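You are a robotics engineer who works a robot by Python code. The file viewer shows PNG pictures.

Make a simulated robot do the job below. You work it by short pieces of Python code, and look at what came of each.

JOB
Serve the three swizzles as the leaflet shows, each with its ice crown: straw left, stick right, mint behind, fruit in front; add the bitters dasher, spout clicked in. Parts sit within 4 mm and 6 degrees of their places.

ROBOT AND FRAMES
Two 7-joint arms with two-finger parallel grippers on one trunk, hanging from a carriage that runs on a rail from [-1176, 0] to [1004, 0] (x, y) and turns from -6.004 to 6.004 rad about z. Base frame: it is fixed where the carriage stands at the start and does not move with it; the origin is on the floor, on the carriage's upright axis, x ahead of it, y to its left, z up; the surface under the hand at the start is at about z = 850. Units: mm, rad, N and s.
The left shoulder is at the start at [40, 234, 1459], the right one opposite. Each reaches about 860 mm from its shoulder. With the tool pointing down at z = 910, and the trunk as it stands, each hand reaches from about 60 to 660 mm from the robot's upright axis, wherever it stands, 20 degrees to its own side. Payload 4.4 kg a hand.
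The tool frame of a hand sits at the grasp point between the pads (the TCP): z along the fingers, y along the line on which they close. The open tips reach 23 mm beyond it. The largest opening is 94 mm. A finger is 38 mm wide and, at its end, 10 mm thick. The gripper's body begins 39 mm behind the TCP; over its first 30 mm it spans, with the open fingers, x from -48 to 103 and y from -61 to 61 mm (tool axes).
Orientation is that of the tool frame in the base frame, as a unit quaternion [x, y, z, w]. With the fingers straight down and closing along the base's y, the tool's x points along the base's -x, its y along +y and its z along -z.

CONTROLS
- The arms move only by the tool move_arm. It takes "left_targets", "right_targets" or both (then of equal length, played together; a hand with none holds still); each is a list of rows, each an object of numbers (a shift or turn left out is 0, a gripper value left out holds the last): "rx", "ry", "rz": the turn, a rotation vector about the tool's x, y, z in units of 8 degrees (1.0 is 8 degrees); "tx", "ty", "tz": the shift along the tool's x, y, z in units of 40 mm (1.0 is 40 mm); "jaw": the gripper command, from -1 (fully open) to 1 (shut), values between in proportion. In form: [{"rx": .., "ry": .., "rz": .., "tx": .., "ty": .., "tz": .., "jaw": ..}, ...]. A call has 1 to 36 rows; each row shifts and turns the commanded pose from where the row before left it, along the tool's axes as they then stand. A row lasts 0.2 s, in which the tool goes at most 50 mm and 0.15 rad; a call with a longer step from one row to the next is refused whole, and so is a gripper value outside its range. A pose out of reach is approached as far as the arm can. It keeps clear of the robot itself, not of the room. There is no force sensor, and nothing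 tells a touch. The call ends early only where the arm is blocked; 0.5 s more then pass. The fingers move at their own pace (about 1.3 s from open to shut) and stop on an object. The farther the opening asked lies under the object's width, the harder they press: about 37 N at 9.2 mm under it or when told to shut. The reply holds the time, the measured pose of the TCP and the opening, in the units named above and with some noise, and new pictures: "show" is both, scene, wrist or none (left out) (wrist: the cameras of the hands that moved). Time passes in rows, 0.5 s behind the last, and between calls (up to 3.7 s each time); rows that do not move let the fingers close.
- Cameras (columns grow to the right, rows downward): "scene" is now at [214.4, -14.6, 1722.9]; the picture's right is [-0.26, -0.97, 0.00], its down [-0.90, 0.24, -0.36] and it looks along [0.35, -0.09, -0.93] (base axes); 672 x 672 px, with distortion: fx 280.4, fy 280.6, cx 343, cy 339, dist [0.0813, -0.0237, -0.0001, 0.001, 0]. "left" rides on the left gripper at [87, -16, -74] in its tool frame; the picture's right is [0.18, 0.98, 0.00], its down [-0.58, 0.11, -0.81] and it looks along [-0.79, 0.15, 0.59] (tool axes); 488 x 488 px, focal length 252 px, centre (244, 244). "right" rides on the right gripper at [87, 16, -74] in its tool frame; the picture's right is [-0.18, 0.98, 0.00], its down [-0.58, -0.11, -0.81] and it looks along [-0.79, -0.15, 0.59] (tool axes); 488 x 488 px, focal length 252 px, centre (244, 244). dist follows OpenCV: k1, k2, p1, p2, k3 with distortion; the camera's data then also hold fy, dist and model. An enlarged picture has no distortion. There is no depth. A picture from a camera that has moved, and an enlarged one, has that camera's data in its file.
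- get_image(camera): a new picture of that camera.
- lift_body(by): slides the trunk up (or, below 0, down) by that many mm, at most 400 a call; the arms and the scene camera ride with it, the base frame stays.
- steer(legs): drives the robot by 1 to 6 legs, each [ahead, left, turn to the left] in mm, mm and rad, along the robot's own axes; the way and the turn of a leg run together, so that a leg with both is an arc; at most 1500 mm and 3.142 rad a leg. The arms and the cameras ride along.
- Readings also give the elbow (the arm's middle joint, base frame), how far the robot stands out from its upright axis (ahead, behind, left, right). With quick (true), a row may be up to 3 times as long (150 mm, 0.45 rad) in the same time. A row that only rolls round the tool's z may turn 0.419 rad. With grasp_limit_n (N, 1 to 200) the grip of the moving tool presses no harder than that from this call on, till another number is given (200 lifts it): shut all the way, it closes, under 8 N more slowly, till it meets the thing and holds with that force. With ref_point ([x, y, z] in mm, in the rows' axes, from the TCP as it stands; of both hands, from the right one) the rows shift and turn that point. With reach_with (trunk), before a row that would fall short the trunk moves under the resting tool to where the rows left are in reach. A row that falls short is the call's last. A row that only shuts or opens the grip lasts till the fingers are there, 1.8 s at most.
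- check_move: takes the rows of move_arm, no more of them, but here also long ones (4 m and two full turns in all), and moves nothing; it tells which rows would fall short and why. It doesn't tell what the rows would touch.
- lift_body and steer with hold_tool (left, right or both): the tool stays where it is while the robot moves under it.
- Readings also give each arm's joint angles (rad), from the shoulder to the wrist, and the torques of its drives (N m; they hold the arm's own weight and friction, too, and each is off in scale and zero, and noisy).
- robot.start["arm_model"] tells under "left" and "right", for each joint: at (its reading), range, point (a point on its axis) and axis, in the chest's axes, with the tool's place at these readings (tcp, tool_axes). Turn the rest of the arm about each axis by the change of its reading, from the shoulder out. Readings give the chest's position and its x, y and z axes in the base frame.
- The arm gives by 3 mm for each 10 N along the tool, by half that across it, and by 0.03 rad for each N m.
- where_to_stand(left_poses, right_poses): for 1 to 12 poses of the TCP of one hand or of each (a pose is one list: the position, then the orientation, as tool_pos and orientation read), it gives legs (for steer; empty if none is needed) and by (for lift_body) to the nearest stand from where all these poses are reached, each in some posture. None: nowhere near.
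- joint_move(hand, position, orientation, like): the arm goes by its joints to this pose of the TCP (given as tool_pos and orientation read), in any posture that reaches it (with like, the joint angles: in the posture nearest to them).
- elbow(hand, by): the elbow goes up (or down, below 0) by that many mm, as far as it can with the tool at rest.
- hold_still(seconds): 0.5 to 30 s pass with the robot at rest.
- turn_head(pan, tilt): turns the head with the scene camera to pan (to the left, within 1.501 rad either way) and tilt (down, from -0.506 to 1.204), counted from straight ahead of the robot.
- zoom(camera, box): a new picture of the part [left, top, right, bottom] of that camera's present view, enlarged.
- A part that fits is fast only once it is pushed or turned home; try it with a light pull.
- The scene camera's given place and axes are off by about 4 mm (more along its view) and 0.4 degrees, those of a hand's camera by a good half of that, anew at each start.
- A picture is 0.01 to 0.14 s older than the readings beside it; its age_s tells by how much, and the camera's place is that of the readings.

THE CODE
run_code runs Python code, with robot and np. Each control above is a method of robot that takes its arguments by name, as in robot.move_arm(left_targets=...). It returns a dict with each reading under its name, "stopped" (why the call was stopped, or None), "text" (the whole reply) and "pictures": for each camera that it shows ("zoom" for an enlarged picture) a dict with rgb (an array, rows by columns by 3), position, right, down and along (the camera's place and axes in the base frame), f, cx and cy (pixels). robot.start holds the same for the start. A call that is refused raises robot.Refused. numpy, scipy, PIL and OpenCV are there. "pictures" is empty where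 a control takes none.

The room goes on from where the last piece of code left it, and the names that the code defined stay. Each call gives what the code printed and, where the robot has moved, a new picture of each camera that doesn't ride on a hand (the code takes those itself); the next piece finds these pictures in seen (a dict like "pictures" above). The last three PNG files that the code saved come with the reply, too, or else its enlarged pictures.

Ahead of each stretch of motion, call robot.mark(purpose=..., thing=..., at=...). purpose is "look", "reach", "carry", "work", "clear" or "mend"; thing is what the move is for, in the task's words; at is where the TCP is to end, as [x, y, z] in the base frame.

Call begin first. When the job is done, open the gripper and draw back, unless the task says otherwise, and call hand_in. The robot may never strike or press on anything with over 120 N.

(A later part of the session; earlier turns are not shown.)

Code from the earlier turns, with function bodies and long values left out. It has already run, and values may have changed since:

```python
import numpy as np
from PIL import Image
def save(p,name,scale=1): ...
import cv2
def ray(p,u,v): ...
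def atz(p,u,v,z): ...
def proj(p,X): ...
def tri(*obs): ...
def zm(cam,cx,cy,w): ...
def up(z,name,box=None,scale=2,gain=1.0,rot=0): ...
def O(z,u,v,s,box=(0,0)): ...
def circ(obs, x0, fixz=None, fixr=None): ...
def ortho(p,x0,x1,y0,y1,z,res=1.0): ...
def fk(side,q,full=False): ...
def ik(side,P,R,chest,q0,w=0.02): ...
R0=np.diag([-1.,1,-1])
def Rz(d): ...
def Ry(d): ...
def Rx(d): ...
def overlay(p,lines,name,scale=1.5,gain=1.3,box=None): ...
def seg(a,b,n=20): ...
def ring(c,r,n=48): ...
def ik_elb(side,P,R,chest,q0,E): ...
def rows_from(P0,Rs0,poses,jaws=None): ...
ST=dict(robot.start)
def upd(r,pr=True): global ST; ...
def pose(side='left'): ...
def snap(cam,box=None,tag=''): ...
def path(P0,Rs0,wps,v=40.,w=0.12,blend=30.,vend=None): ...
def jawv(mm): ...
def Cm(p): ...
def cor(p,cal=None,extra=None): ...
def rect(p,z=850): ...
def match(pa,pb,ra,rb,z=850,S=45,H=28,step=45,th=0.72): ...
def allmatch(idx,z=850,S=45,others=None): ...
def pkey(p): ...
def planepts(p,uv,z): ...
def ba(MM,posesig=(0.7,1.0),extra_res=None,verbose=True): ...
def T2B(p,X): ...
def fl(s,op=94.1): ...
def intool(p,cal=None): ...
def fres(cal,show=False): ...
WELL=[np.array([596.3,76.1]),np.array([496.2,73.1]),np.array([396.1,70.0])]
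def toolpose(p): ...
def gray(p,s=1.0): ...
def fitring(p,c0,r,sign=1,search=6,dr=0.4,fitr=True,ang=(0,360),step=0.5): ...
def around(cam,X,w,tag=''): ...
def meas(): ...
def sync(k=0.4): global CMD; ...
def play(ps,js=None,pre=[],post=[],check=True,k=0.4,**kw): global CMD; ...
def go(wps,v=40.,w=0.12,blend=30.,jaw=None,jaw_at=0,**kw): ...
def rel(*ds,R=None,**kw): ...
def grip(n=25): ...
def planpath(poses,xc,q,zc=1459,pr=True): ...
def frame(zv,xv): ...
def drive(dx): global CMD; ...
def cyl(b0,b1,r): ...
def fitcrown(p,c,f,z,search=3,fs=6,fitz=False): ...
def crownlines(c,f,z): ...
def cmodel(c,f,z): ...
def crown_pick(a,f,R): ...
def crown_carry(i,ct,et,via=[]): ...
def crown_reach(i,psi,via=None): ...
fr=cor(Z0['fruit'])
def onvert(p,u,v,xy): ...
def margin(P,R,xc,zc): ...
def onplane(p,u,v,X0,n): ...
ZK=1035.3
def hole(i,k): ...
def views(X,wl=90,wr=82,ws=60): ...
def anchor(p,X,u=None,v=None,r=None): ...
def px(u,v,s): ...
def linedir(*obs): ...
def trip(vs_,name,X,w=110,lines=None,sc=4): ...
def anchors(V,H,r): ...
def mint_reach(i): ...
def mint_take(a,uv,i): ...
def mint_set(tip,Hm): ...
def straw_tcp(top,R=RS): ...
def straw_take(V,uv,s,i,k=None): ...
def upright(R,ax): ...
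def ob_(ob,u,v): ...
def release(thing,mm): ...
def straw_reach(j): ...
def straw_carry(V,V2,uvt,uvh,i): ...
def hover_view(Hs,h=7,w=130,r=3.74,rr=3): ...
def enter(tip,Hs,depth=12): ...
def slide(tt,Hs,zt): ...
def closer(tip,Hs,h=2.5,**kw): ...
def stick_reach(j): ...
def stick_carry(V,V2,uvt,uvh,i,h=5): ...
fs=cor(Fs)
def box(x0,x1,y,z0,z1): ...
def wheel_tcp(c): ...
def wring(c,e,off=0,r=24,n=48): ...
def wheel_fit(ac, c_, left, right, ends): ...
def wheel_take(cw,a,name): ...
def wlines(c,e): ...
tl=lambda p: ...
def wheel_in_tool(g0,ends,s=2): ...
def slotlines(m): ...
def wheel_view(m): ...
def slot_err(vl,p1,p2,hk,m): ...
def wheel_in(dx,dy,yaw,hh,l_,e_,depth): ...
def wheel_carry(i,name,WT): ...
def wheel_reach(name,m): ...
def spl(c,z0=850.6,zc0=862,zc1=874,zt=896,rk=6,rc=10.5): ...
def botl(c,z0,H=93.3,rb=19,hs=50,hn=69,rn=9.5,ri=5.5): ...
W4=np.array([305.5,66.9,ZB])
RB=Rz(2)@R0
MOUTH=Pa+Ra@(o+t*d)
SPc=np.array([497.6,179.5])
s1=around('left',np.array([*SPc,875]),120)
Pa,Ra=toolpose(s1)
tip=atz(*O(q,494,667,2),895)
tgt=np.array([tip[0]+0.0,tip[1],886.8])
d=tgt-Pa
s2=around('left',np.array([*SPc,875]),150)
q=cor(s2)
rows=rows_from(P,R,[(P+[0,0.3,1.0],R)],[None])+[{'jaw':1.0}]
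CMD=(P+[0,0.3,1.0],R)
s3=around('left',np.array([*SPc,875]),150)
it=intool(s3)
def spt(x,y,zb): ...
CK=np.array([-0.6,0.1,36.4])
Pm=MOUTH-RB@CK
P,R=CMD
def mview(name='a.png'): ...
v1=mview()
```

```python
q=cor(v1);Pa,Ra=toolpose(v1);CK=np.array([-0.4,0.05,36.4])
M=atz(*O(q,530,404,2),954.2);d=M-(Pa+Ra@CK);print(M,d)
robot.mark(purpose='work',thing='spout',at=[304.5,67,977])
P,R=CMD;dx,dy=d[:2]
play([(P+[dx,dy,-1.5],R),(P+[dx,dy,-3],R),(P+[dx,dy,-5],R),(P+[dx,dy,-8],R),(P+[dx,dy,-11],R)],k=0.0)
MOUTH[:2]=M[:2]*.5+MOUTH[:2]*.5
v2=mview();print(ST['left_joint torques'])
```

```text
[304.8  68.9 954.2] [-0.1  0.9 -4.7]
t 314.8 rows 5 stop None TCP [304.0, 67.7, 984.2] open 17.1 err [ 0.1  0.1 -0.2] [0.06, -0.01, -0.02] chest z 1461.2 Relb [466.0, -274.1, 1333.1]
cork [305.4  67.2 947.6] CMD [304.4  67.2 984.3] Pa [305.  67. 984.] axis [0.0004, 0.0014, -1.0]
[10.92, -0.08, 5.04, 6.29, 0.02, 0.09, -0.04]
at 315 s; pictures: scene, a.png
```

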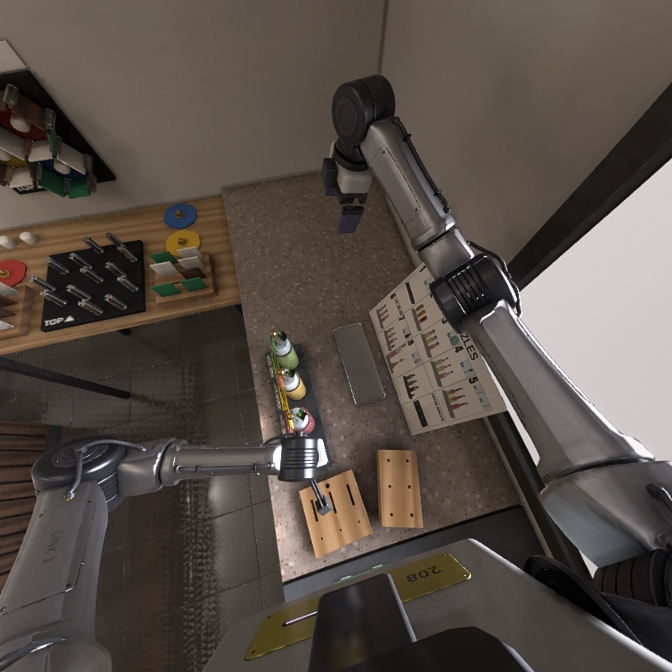

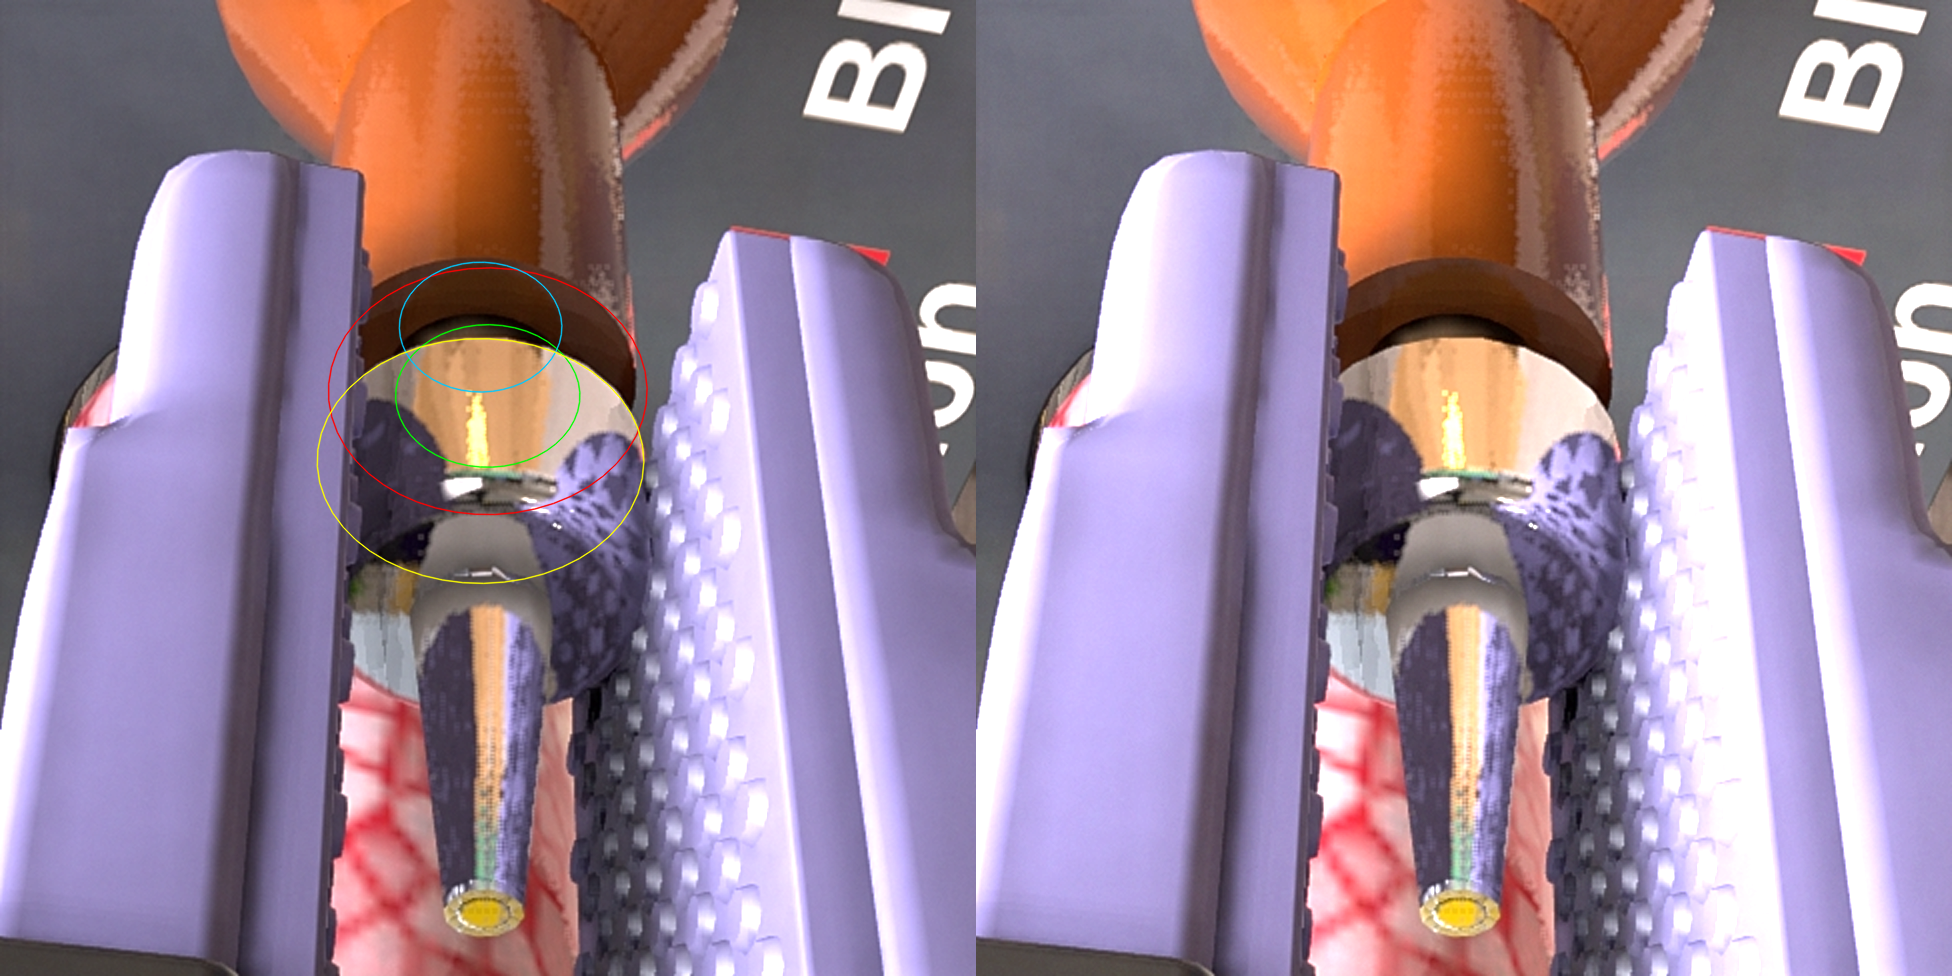

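```python
def Jz():
    q=np.array(ST['left_joint angles']);J=[]
    for i in range(7):
        dq=np.zeros(7);dq[i]=1e-4;J.append((fk('left',q+dq)[0]-fk('left',q)[0])[2]/1e-4/1000)
    return np.array(J)
tq0=np.array(ST['left_joint torques'])
def force():
    J=Jz();return round(float(-(np.array(ST['left_joint torques'])-tq0)@J/(J@J)),1)
ctr=proj(cor(dict(robot.get_image(camera='left')['pictures']['left'],cam='left')),CMD[0]-[0,0,40])[0]
BX=[float(round(x)) for x in (ctr[0]-85,ctr[1]-100,ctr[0]+85,ctr[1]+70)]
p0=snap('left',BX);Ppre=CMD[0].copy()
P,R=CMD
play([(P+[0,0,-z_],R) for z_ in (3,6,8.5,11,12.5,12.5)],k=0.0)
p1=snap('left',BX);print('force',force(),toolpose(p1)[0],CMD[0])
def pair(ps,name='a.png',sc=1.8,gain=1.3): Image.fromarray(np.hstack([overlay(p,[],None,scale=sc,gain=gain) for p in ps])).save(name)
pair([p0,p1])
```

```text
t 316.0 rows 6 stop None TCP [305.9, 66.8, 977.2] open 17.1 err [ 1.1 -1.   6. ] [0.06, 0.1, -0.02] chest z 1461.4 Relb [466.0, -274.1, 1333.1]
force 14.3 [305.1  65.7 978.5] [304.4  67.2 971.8]
at 316 s; pictures: scene, a.png
```

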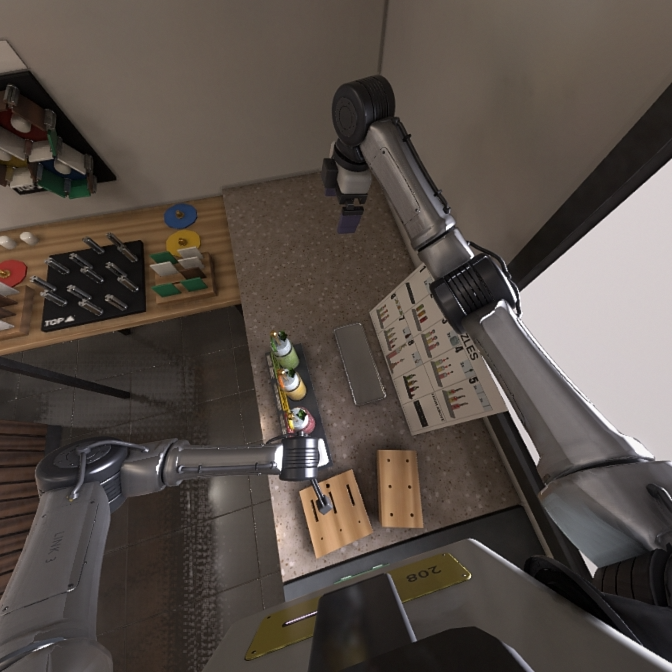

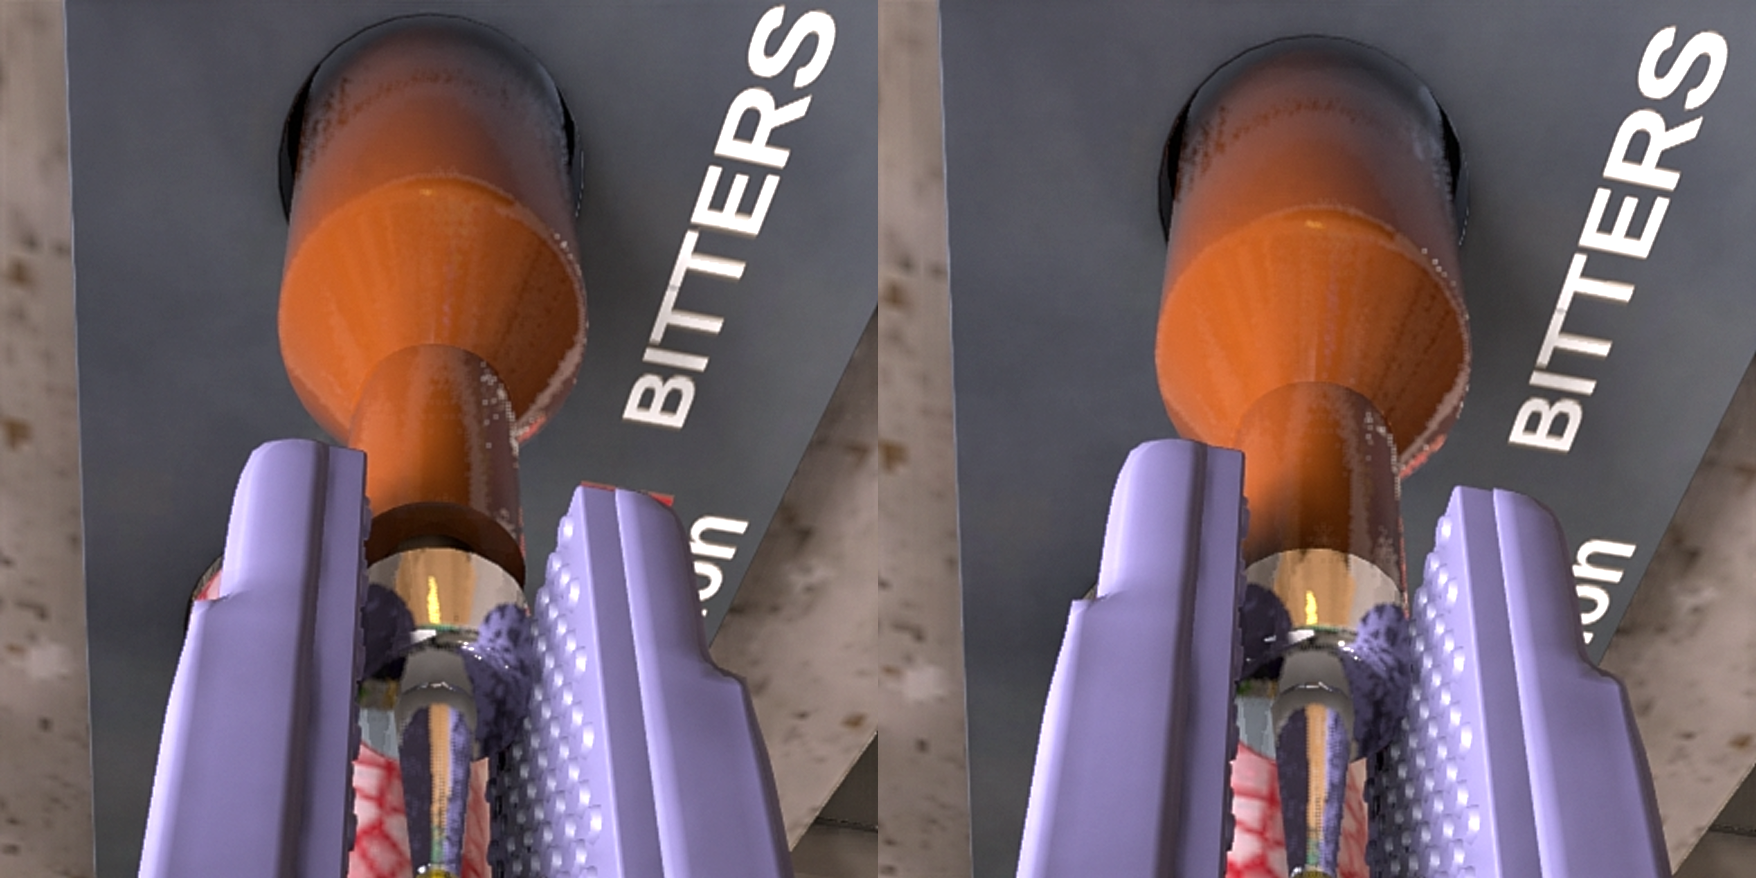

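```python
P,R=CMD
robot.mark(purpose='work',thing='spout',at=[304.5,67,982.5])
play([(P+[0,0,z_],R) for z_ in (4,7,9.5,11,11)],k=0.0)
p2=snap('left',BX);print('force',force(),toolpose(p2)[0],CMD[0])
pair([p1,p2])
```

```text
t 317.1 rows 5 stop None TCP [305.2, 66.1, 981.6] open 17.1 err [ 1.1 -0.9 -0.5] [0.0, -0.01, -0.04] chest z 1461.4 Relb [466.0, -274.1, 1333.1]
force -1.6 [305.7  66.7 983. ] [304.4  67.2 982.8]
at 317 s; pictures: scene, a.png
```

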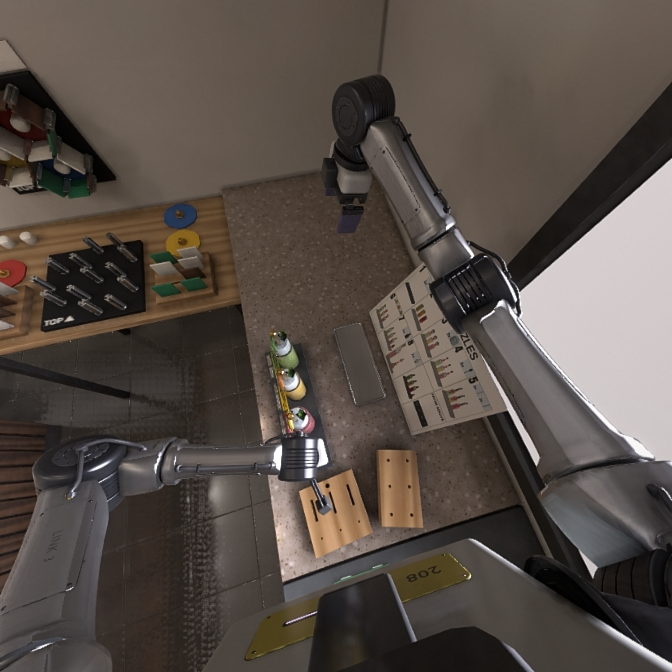

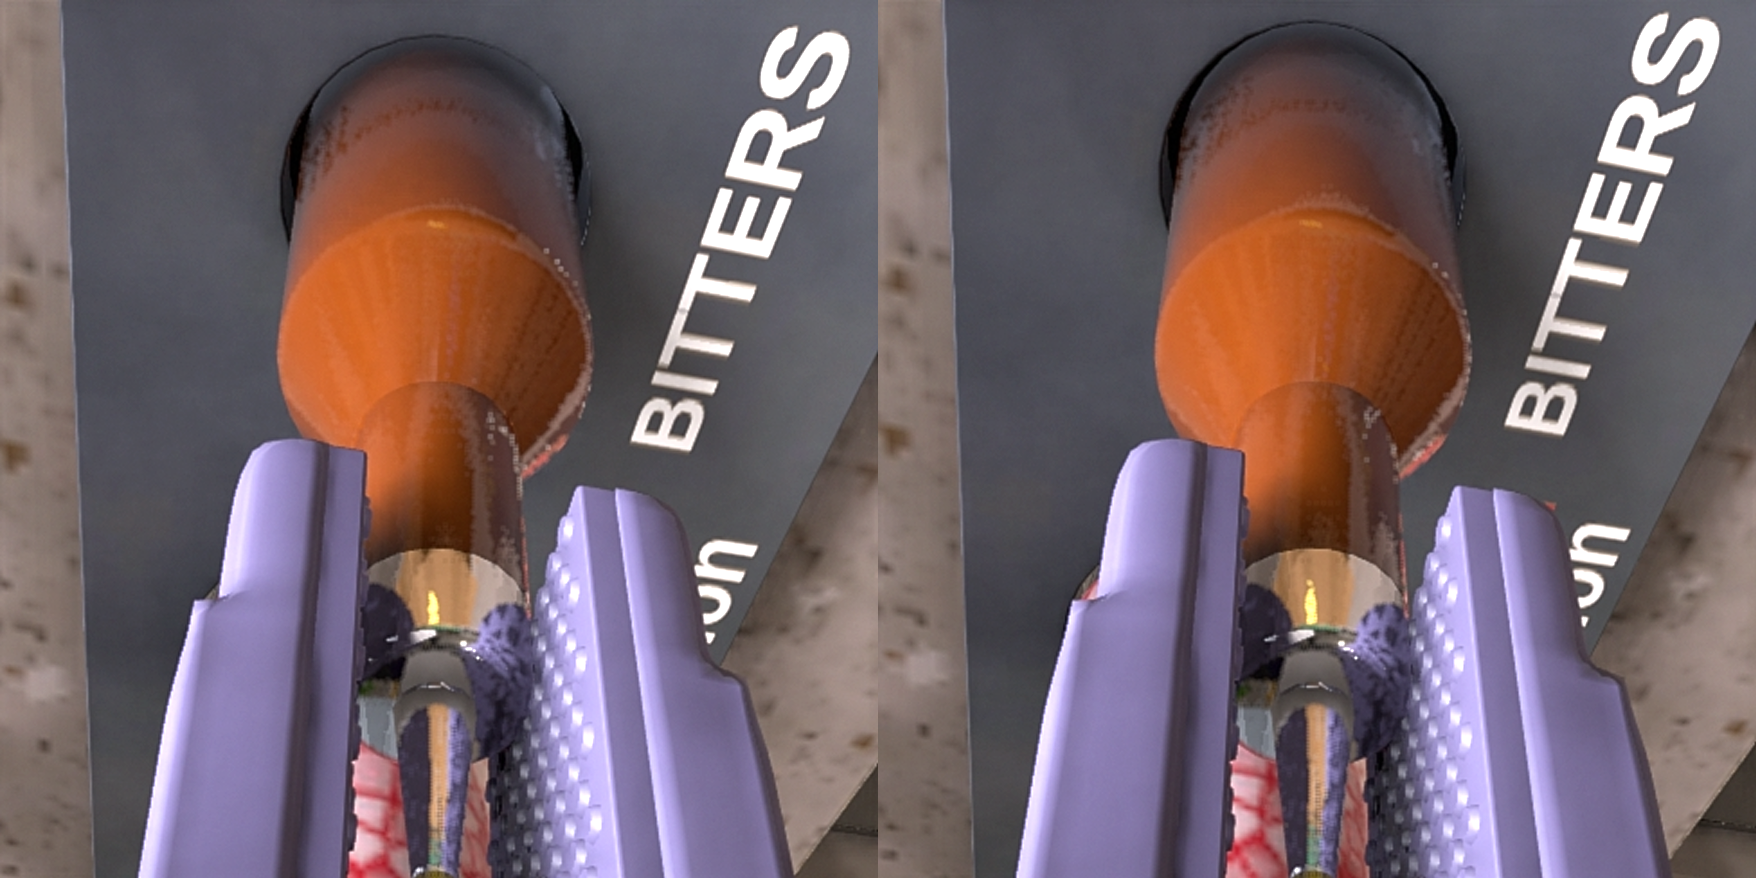

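```python
P,R=CMD
robot.mark(purpose='carry',thing='bitters dasher',at=[304.5,67,977.5])
play([(P+[0,0,-3],R),(P+[0,0,-5.2],R)],k=0.0)
p3=snap('left',BX);print('force',force(),toolpose(p3)[0],CMD[0])
release('bitters dasher',42)
p4=snap('left',BX)
pair([p3,p4])
```

```text
t 317.7 rows 2 stop None TCP [303.6, 67.9, 977.9] open 17.1 err [-0.5 -0.1  1.1] [0.16, -0.04, -0.05] chest z 1461.5 Relb [466.0, -274.1, 1333.1]
force 2.1 [304.1  66.5 979.5] [304.4  67.2 977.6]
at 319 s; pictures: scene, a.png
```

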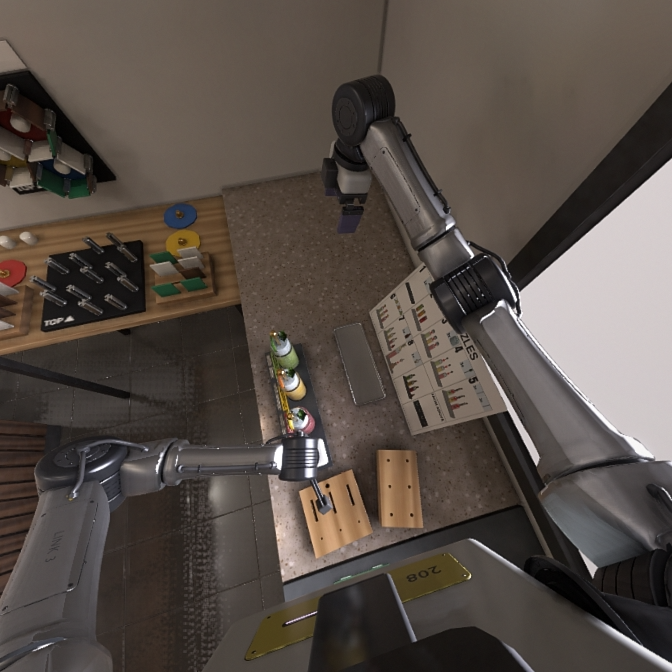

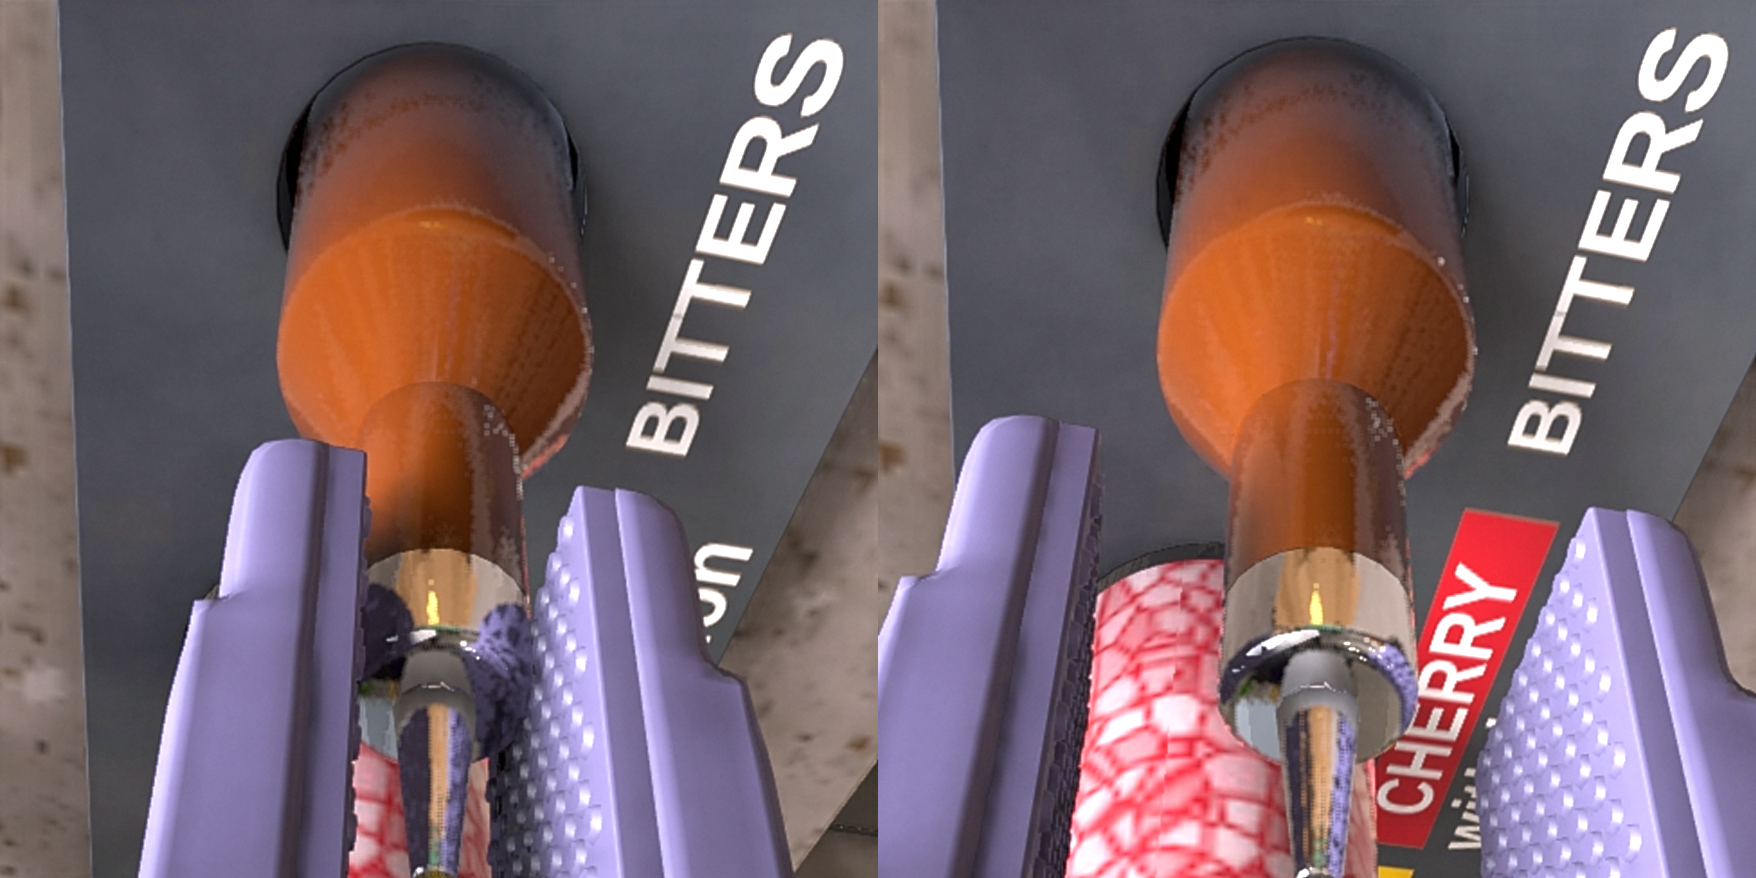

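```python
P,R=CMD
robot.mark(purpose='clear',thing='bitters dasher',at=[320,240,1190])
go([(P+[-2,0,65],R),((298,150,1130),Rz(-12)@R0),((320,240,1190),Rz(-40)@R0)],v=42,blend=30,jaw=93,jaw_at=3)
print(ST['left_elbow'])
fl=dict(robot.get_image(camera='left')['pictures']['left'],cam='left');up(fl,'a.png',scale=2,gain=1.1)
fs=around('scene',np.array([450,70,980]),150);up(fs,'b.png',scale=1.8,gain=1.1)
fr=around('right',np.array([450,70,1000]),260);up(fr,'c.png',scale=2.2,gain=1.1,rot=180)
```

```text
CHECK left hand would fall short: row 6, 7, 8, 9, 10, 11 (row 6: joint 4 at its end (1 is at the shoulder); short by 34.0 mm and 0.105 rad; the last pose is in reach with the trunk moved by 100.0 mm; with reach_with the robot looks for a place from which the rows are in reach)
Traceback (most recent call last):
  File "code135", line 3, in <module>
    go([(P+[-2,0,65],R),((298,150,1130),Rz(-12)@R0),((320,240,1190),Rz(-40)@R0)],v=42,blend=30,jaw=93,jaw_at=3)
    ~~^^^^^^^^^^^^^^^^^^^^^^^^^^^^^^^^^^^^^^^^^^^^^^^^^^^^^^^^^^^^^^^^^^^^^^^^^^^^^^^^^^^^^^^^^^^^^^^^^^^^^^^^^
  File "code27", line 27, in go
    return play(ps,js,**kw)
  File "code27", line 18, in play
    if 'every row is in reach' not in c['text']: print('CHECK',c['text']);raise RuntimeError('reach')
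                                                                          ^^^^^^^^^^^^^^^^^^^^^^^^^^^
RuntimeError: reach
at 319 s; pictures: scene
```

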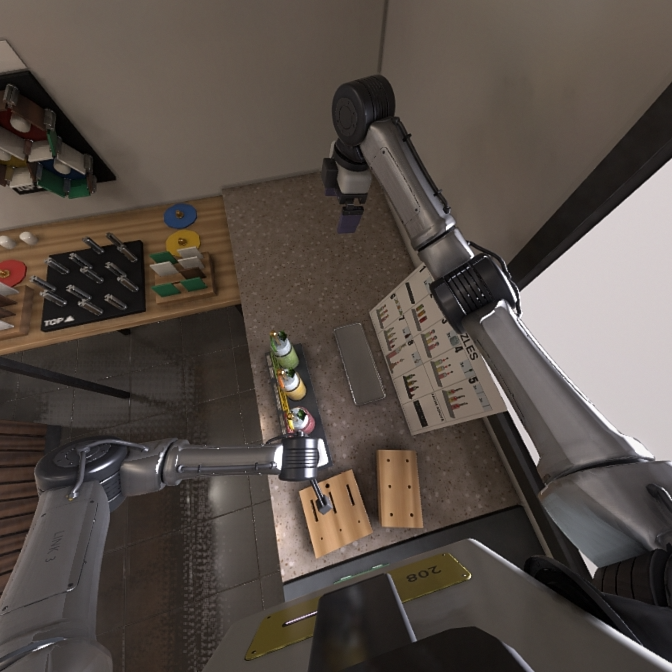

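```python
P,R=CMD
robot.mark(purpose='clear',thing='bitters dasher',at=[440,280,1170])
go([(P+[-2,0,60],R),((315,185,1060),Rz(-8)@R0),((440,280,1170),Rz(-65)@R0)],v=42,blend=30,jaw=93,jaw_at=3)
print(ST['left_elbow'])
fl=dict(robot.get_image(camera='left')['pictures']['left'],cam='left');up(fl,'a.png',scale=2,gain=1.1,rot=180)
fs=around('scene',np.array([450,70,980]),150);up(fs,'b.png',scale=1.8,gain=1.1)
fr=around('right',np.array([450,70,1000]),260);up(fr,'c.png',scale=2.2,gain=1.1,rot=180)
```

```text
t 322.1 rows 15 stop None TCP [440.5, 279.9, 1170.7] open 92.4 err [ 0.3 -0.1  0.8] [0.08, 0.05, -0.12] chest z 1461.5 Relb [466.0, -274.1, 1333.1]
[308.4, 553.6, 1444.0]
at 322 s; pictures: scene, a.png, b.png, c.png
```

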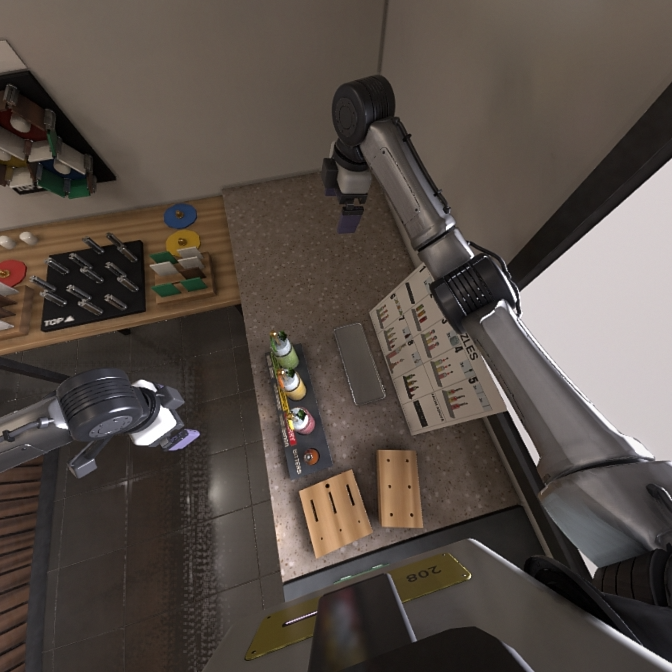

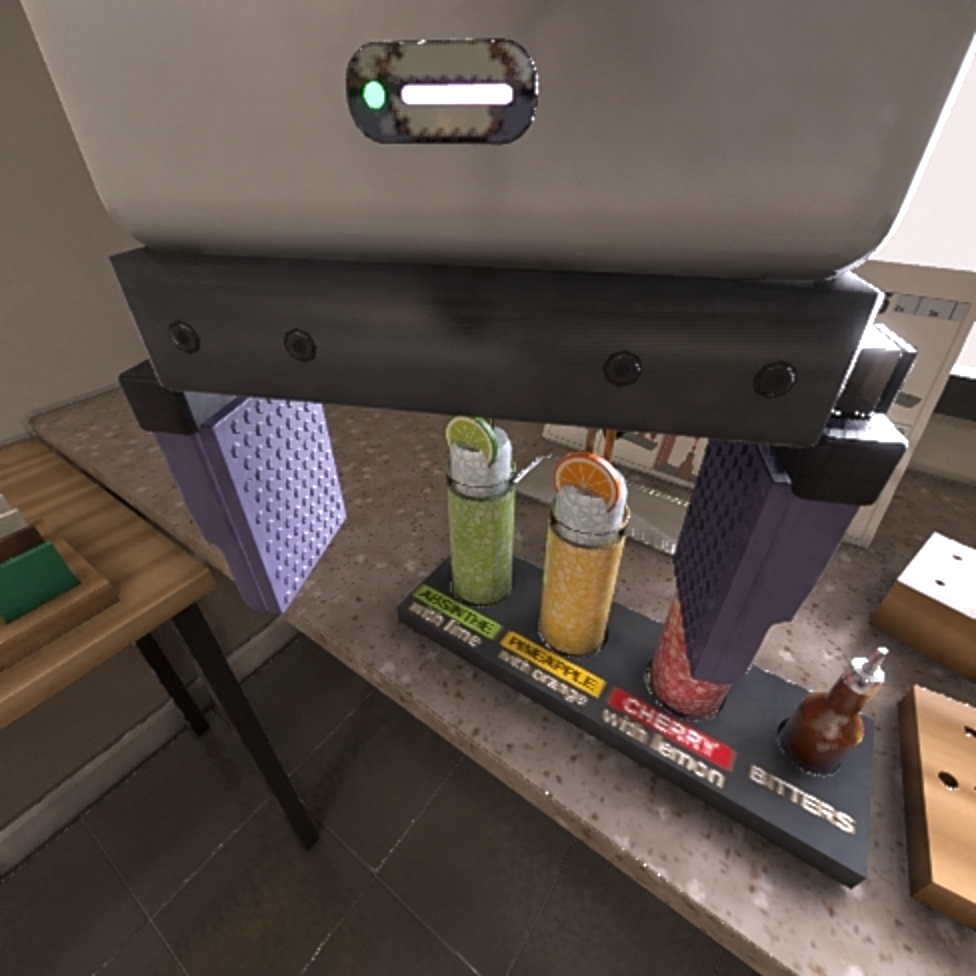

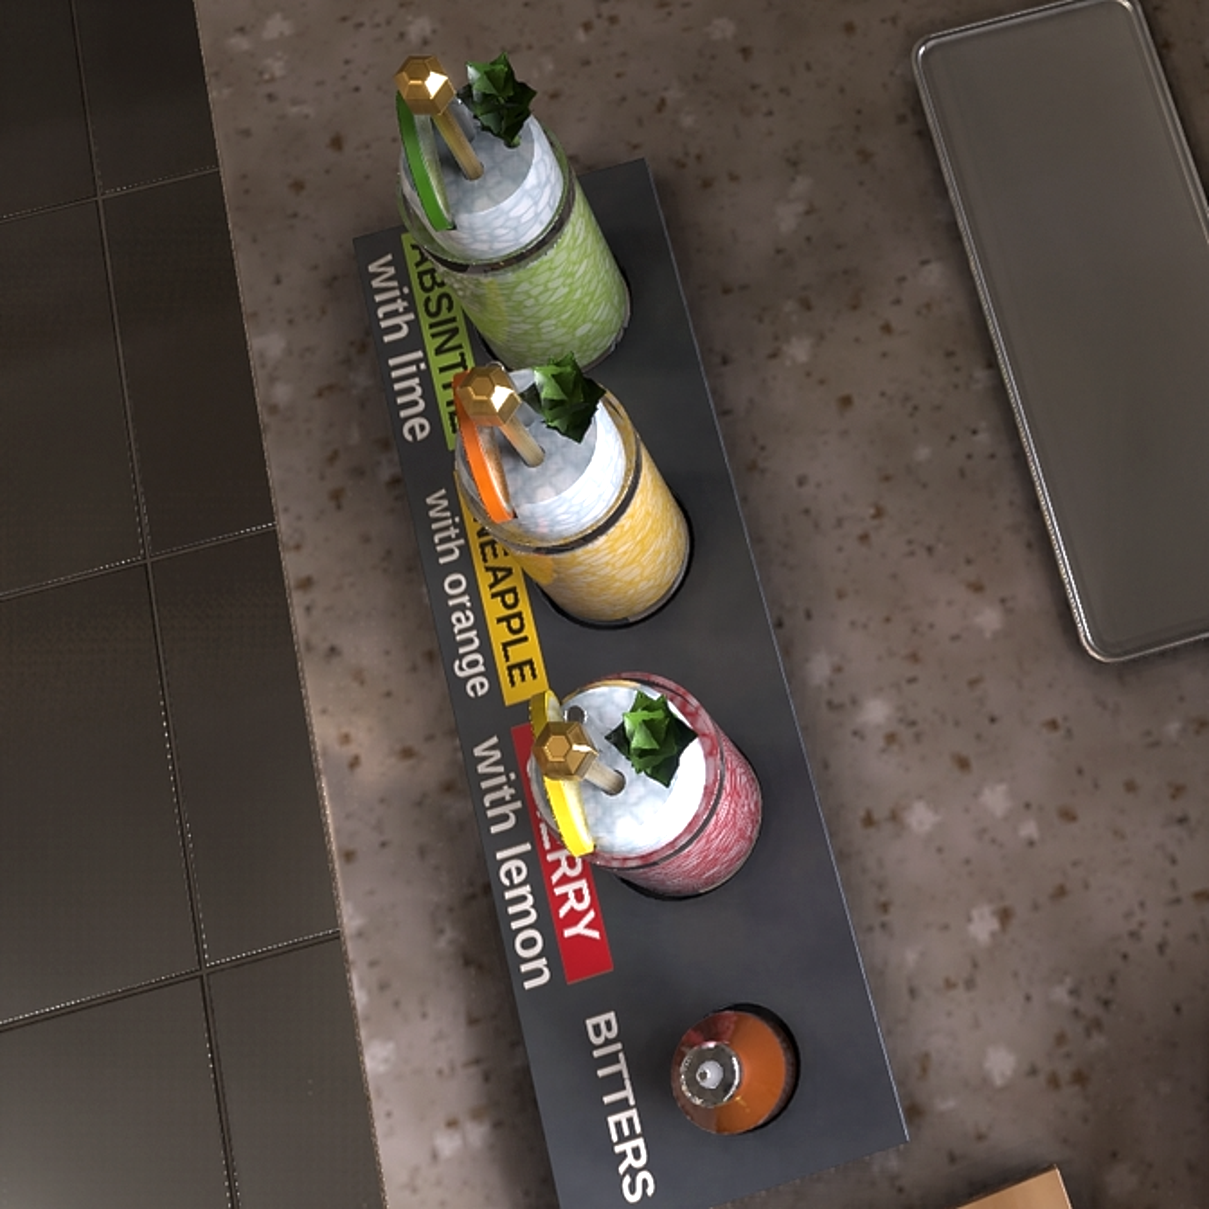

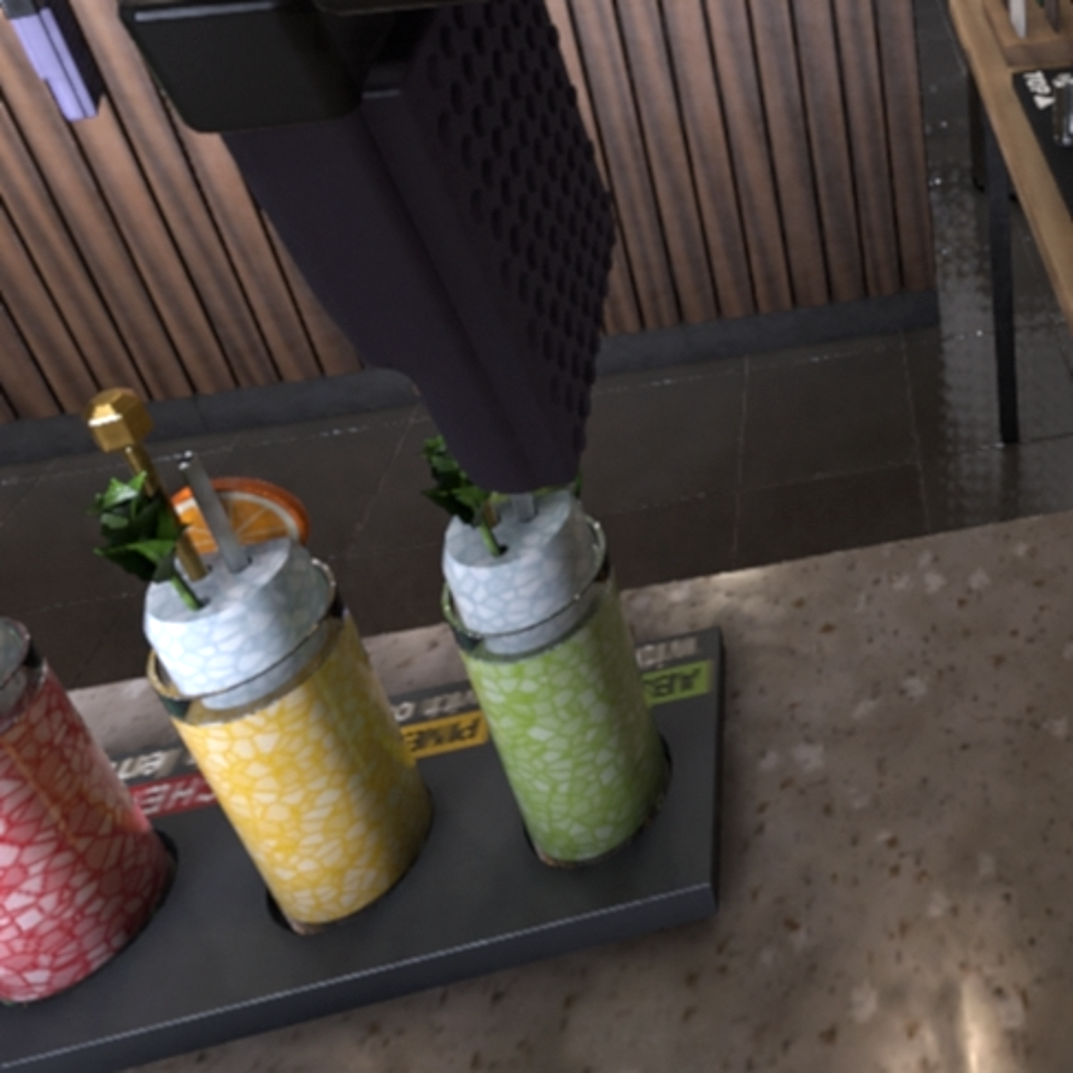

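```python
ims=[];ims2=[]
for i in range(3):
    mm=cmodel(WELL[i],91.76,ZK)
    z=around('scene',mm['c']+[0,0,25],42);q=cor(z)
    L=wlines(mm['c']+13.5*mm['e']+[0,0,5.2],mm['l'])+[ring(mm['stick'],3.7),ring(mm['straw'],3.7),ring(mm['mint'],2.8),ring(mm['stick']+[0,0,78],4)]
    ims.append(overlay(q,L,None,scale=.95,gain=1.15))
Image.fromarray(np.hstack(ims)).save('a.png')
z=around('scene',W4+[0,0,50],36);zl=around('left',W4+[0,0,50],100)
L=[ring(W4,21.4),ring([*W4[:2],954.2],9.5),ring([*W4[:2],965.2],9.5),ring([*W4[:2],986.2],2)]
zz=[around('left',np.array([*WELL[i],1020]),70) for i in range(2)]
Image.fromarray(np.hstack([overlay(cor(z),L,None,scale=640/672,gain=1.2)[:640,:640],cv2.resize(overlay(cor(zl),L,None,scale=1.4,gain=1.2),(640,640))[::-1,::-1]])).save('b.png')
Image.fromarray(np.hstack([overlay(cor(p),wlines(cmodel(WELL[i],91.76,ZK)['slot']+[0,0,5.2],mm['l']),None,scale=1.5,gain=1.1)[::-1,::-1] for i,p in enumerate(zz)])).save('c.png')
print(ST['left_opening'],ST['right_opening'])
```

```text
92.4 94.0
at 322 s; pictures: a.png, b.png, c.png
```

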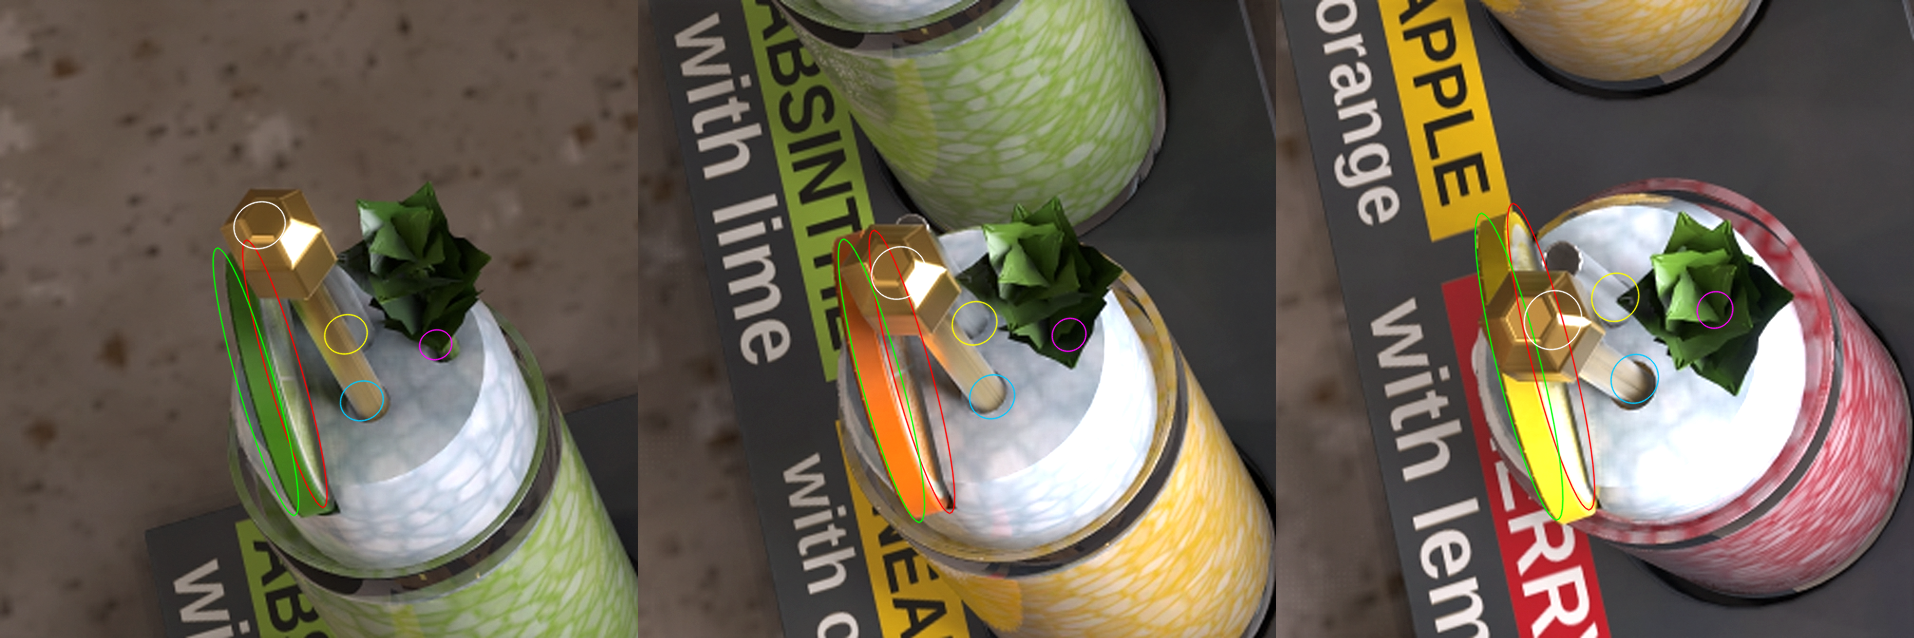

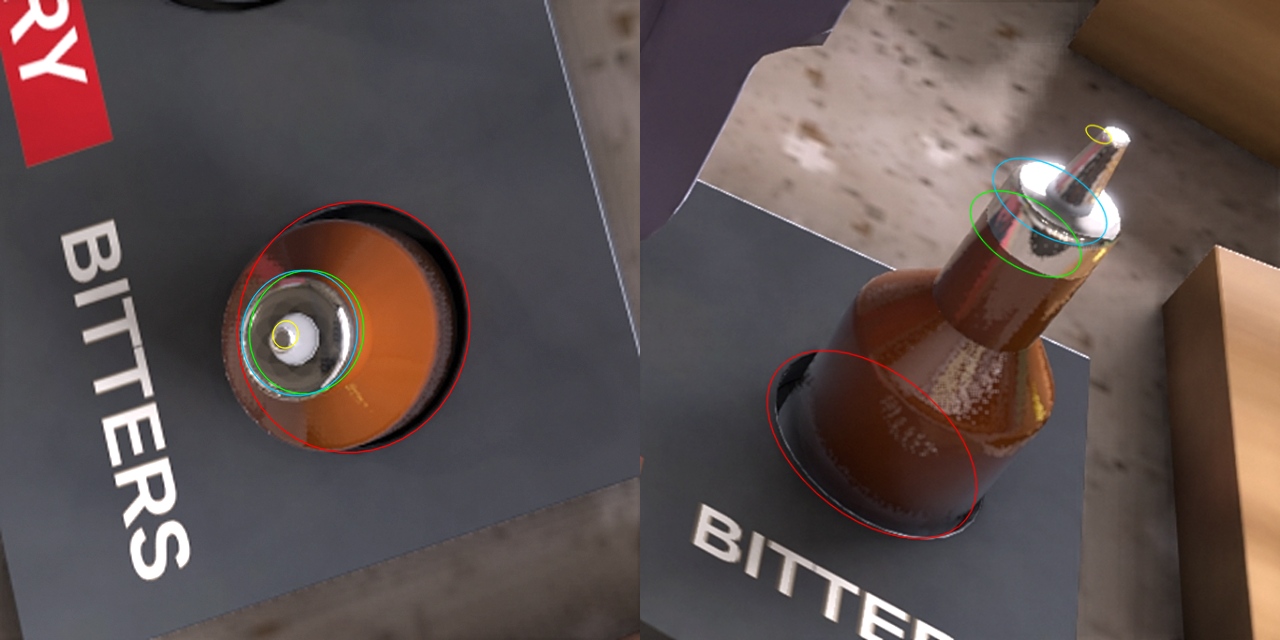

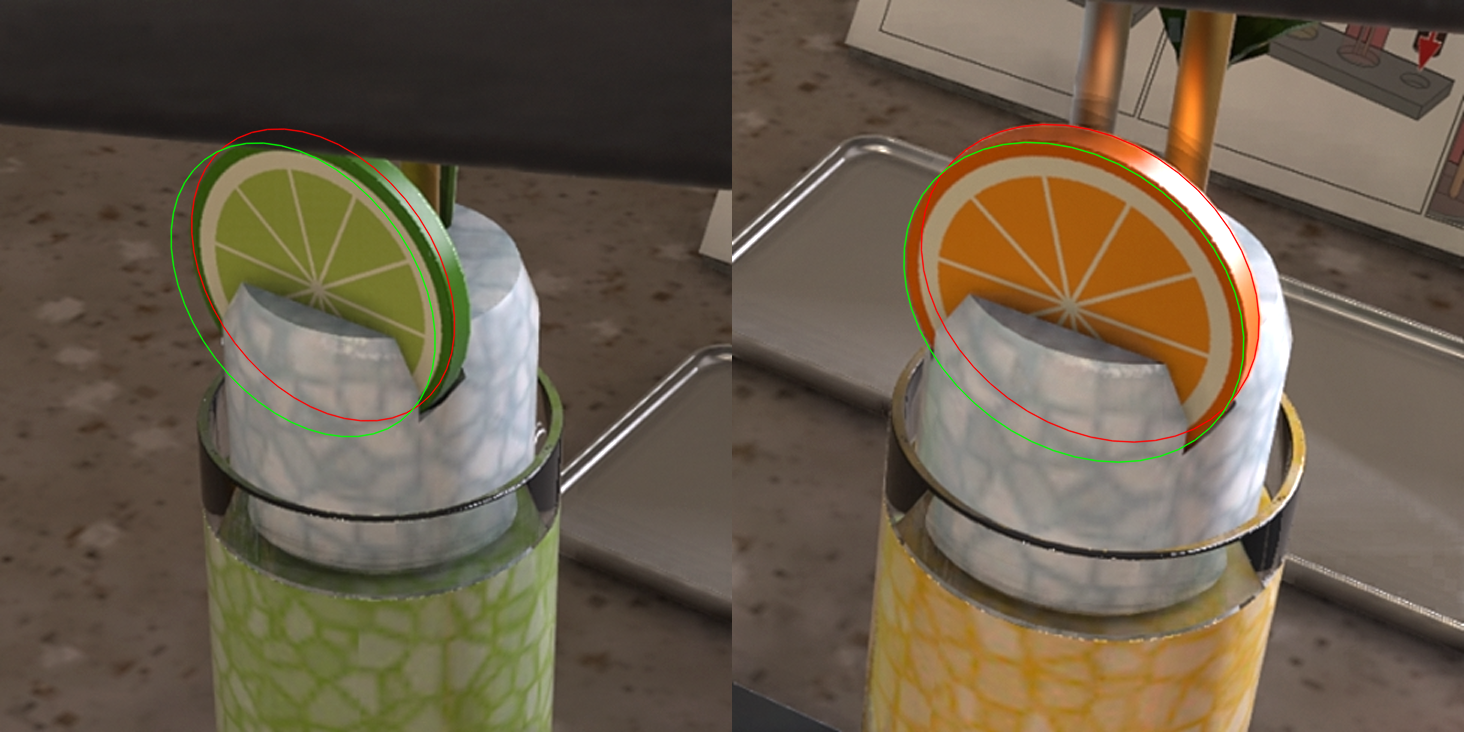

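Request:
hand_in()

```text
Handed in.
```

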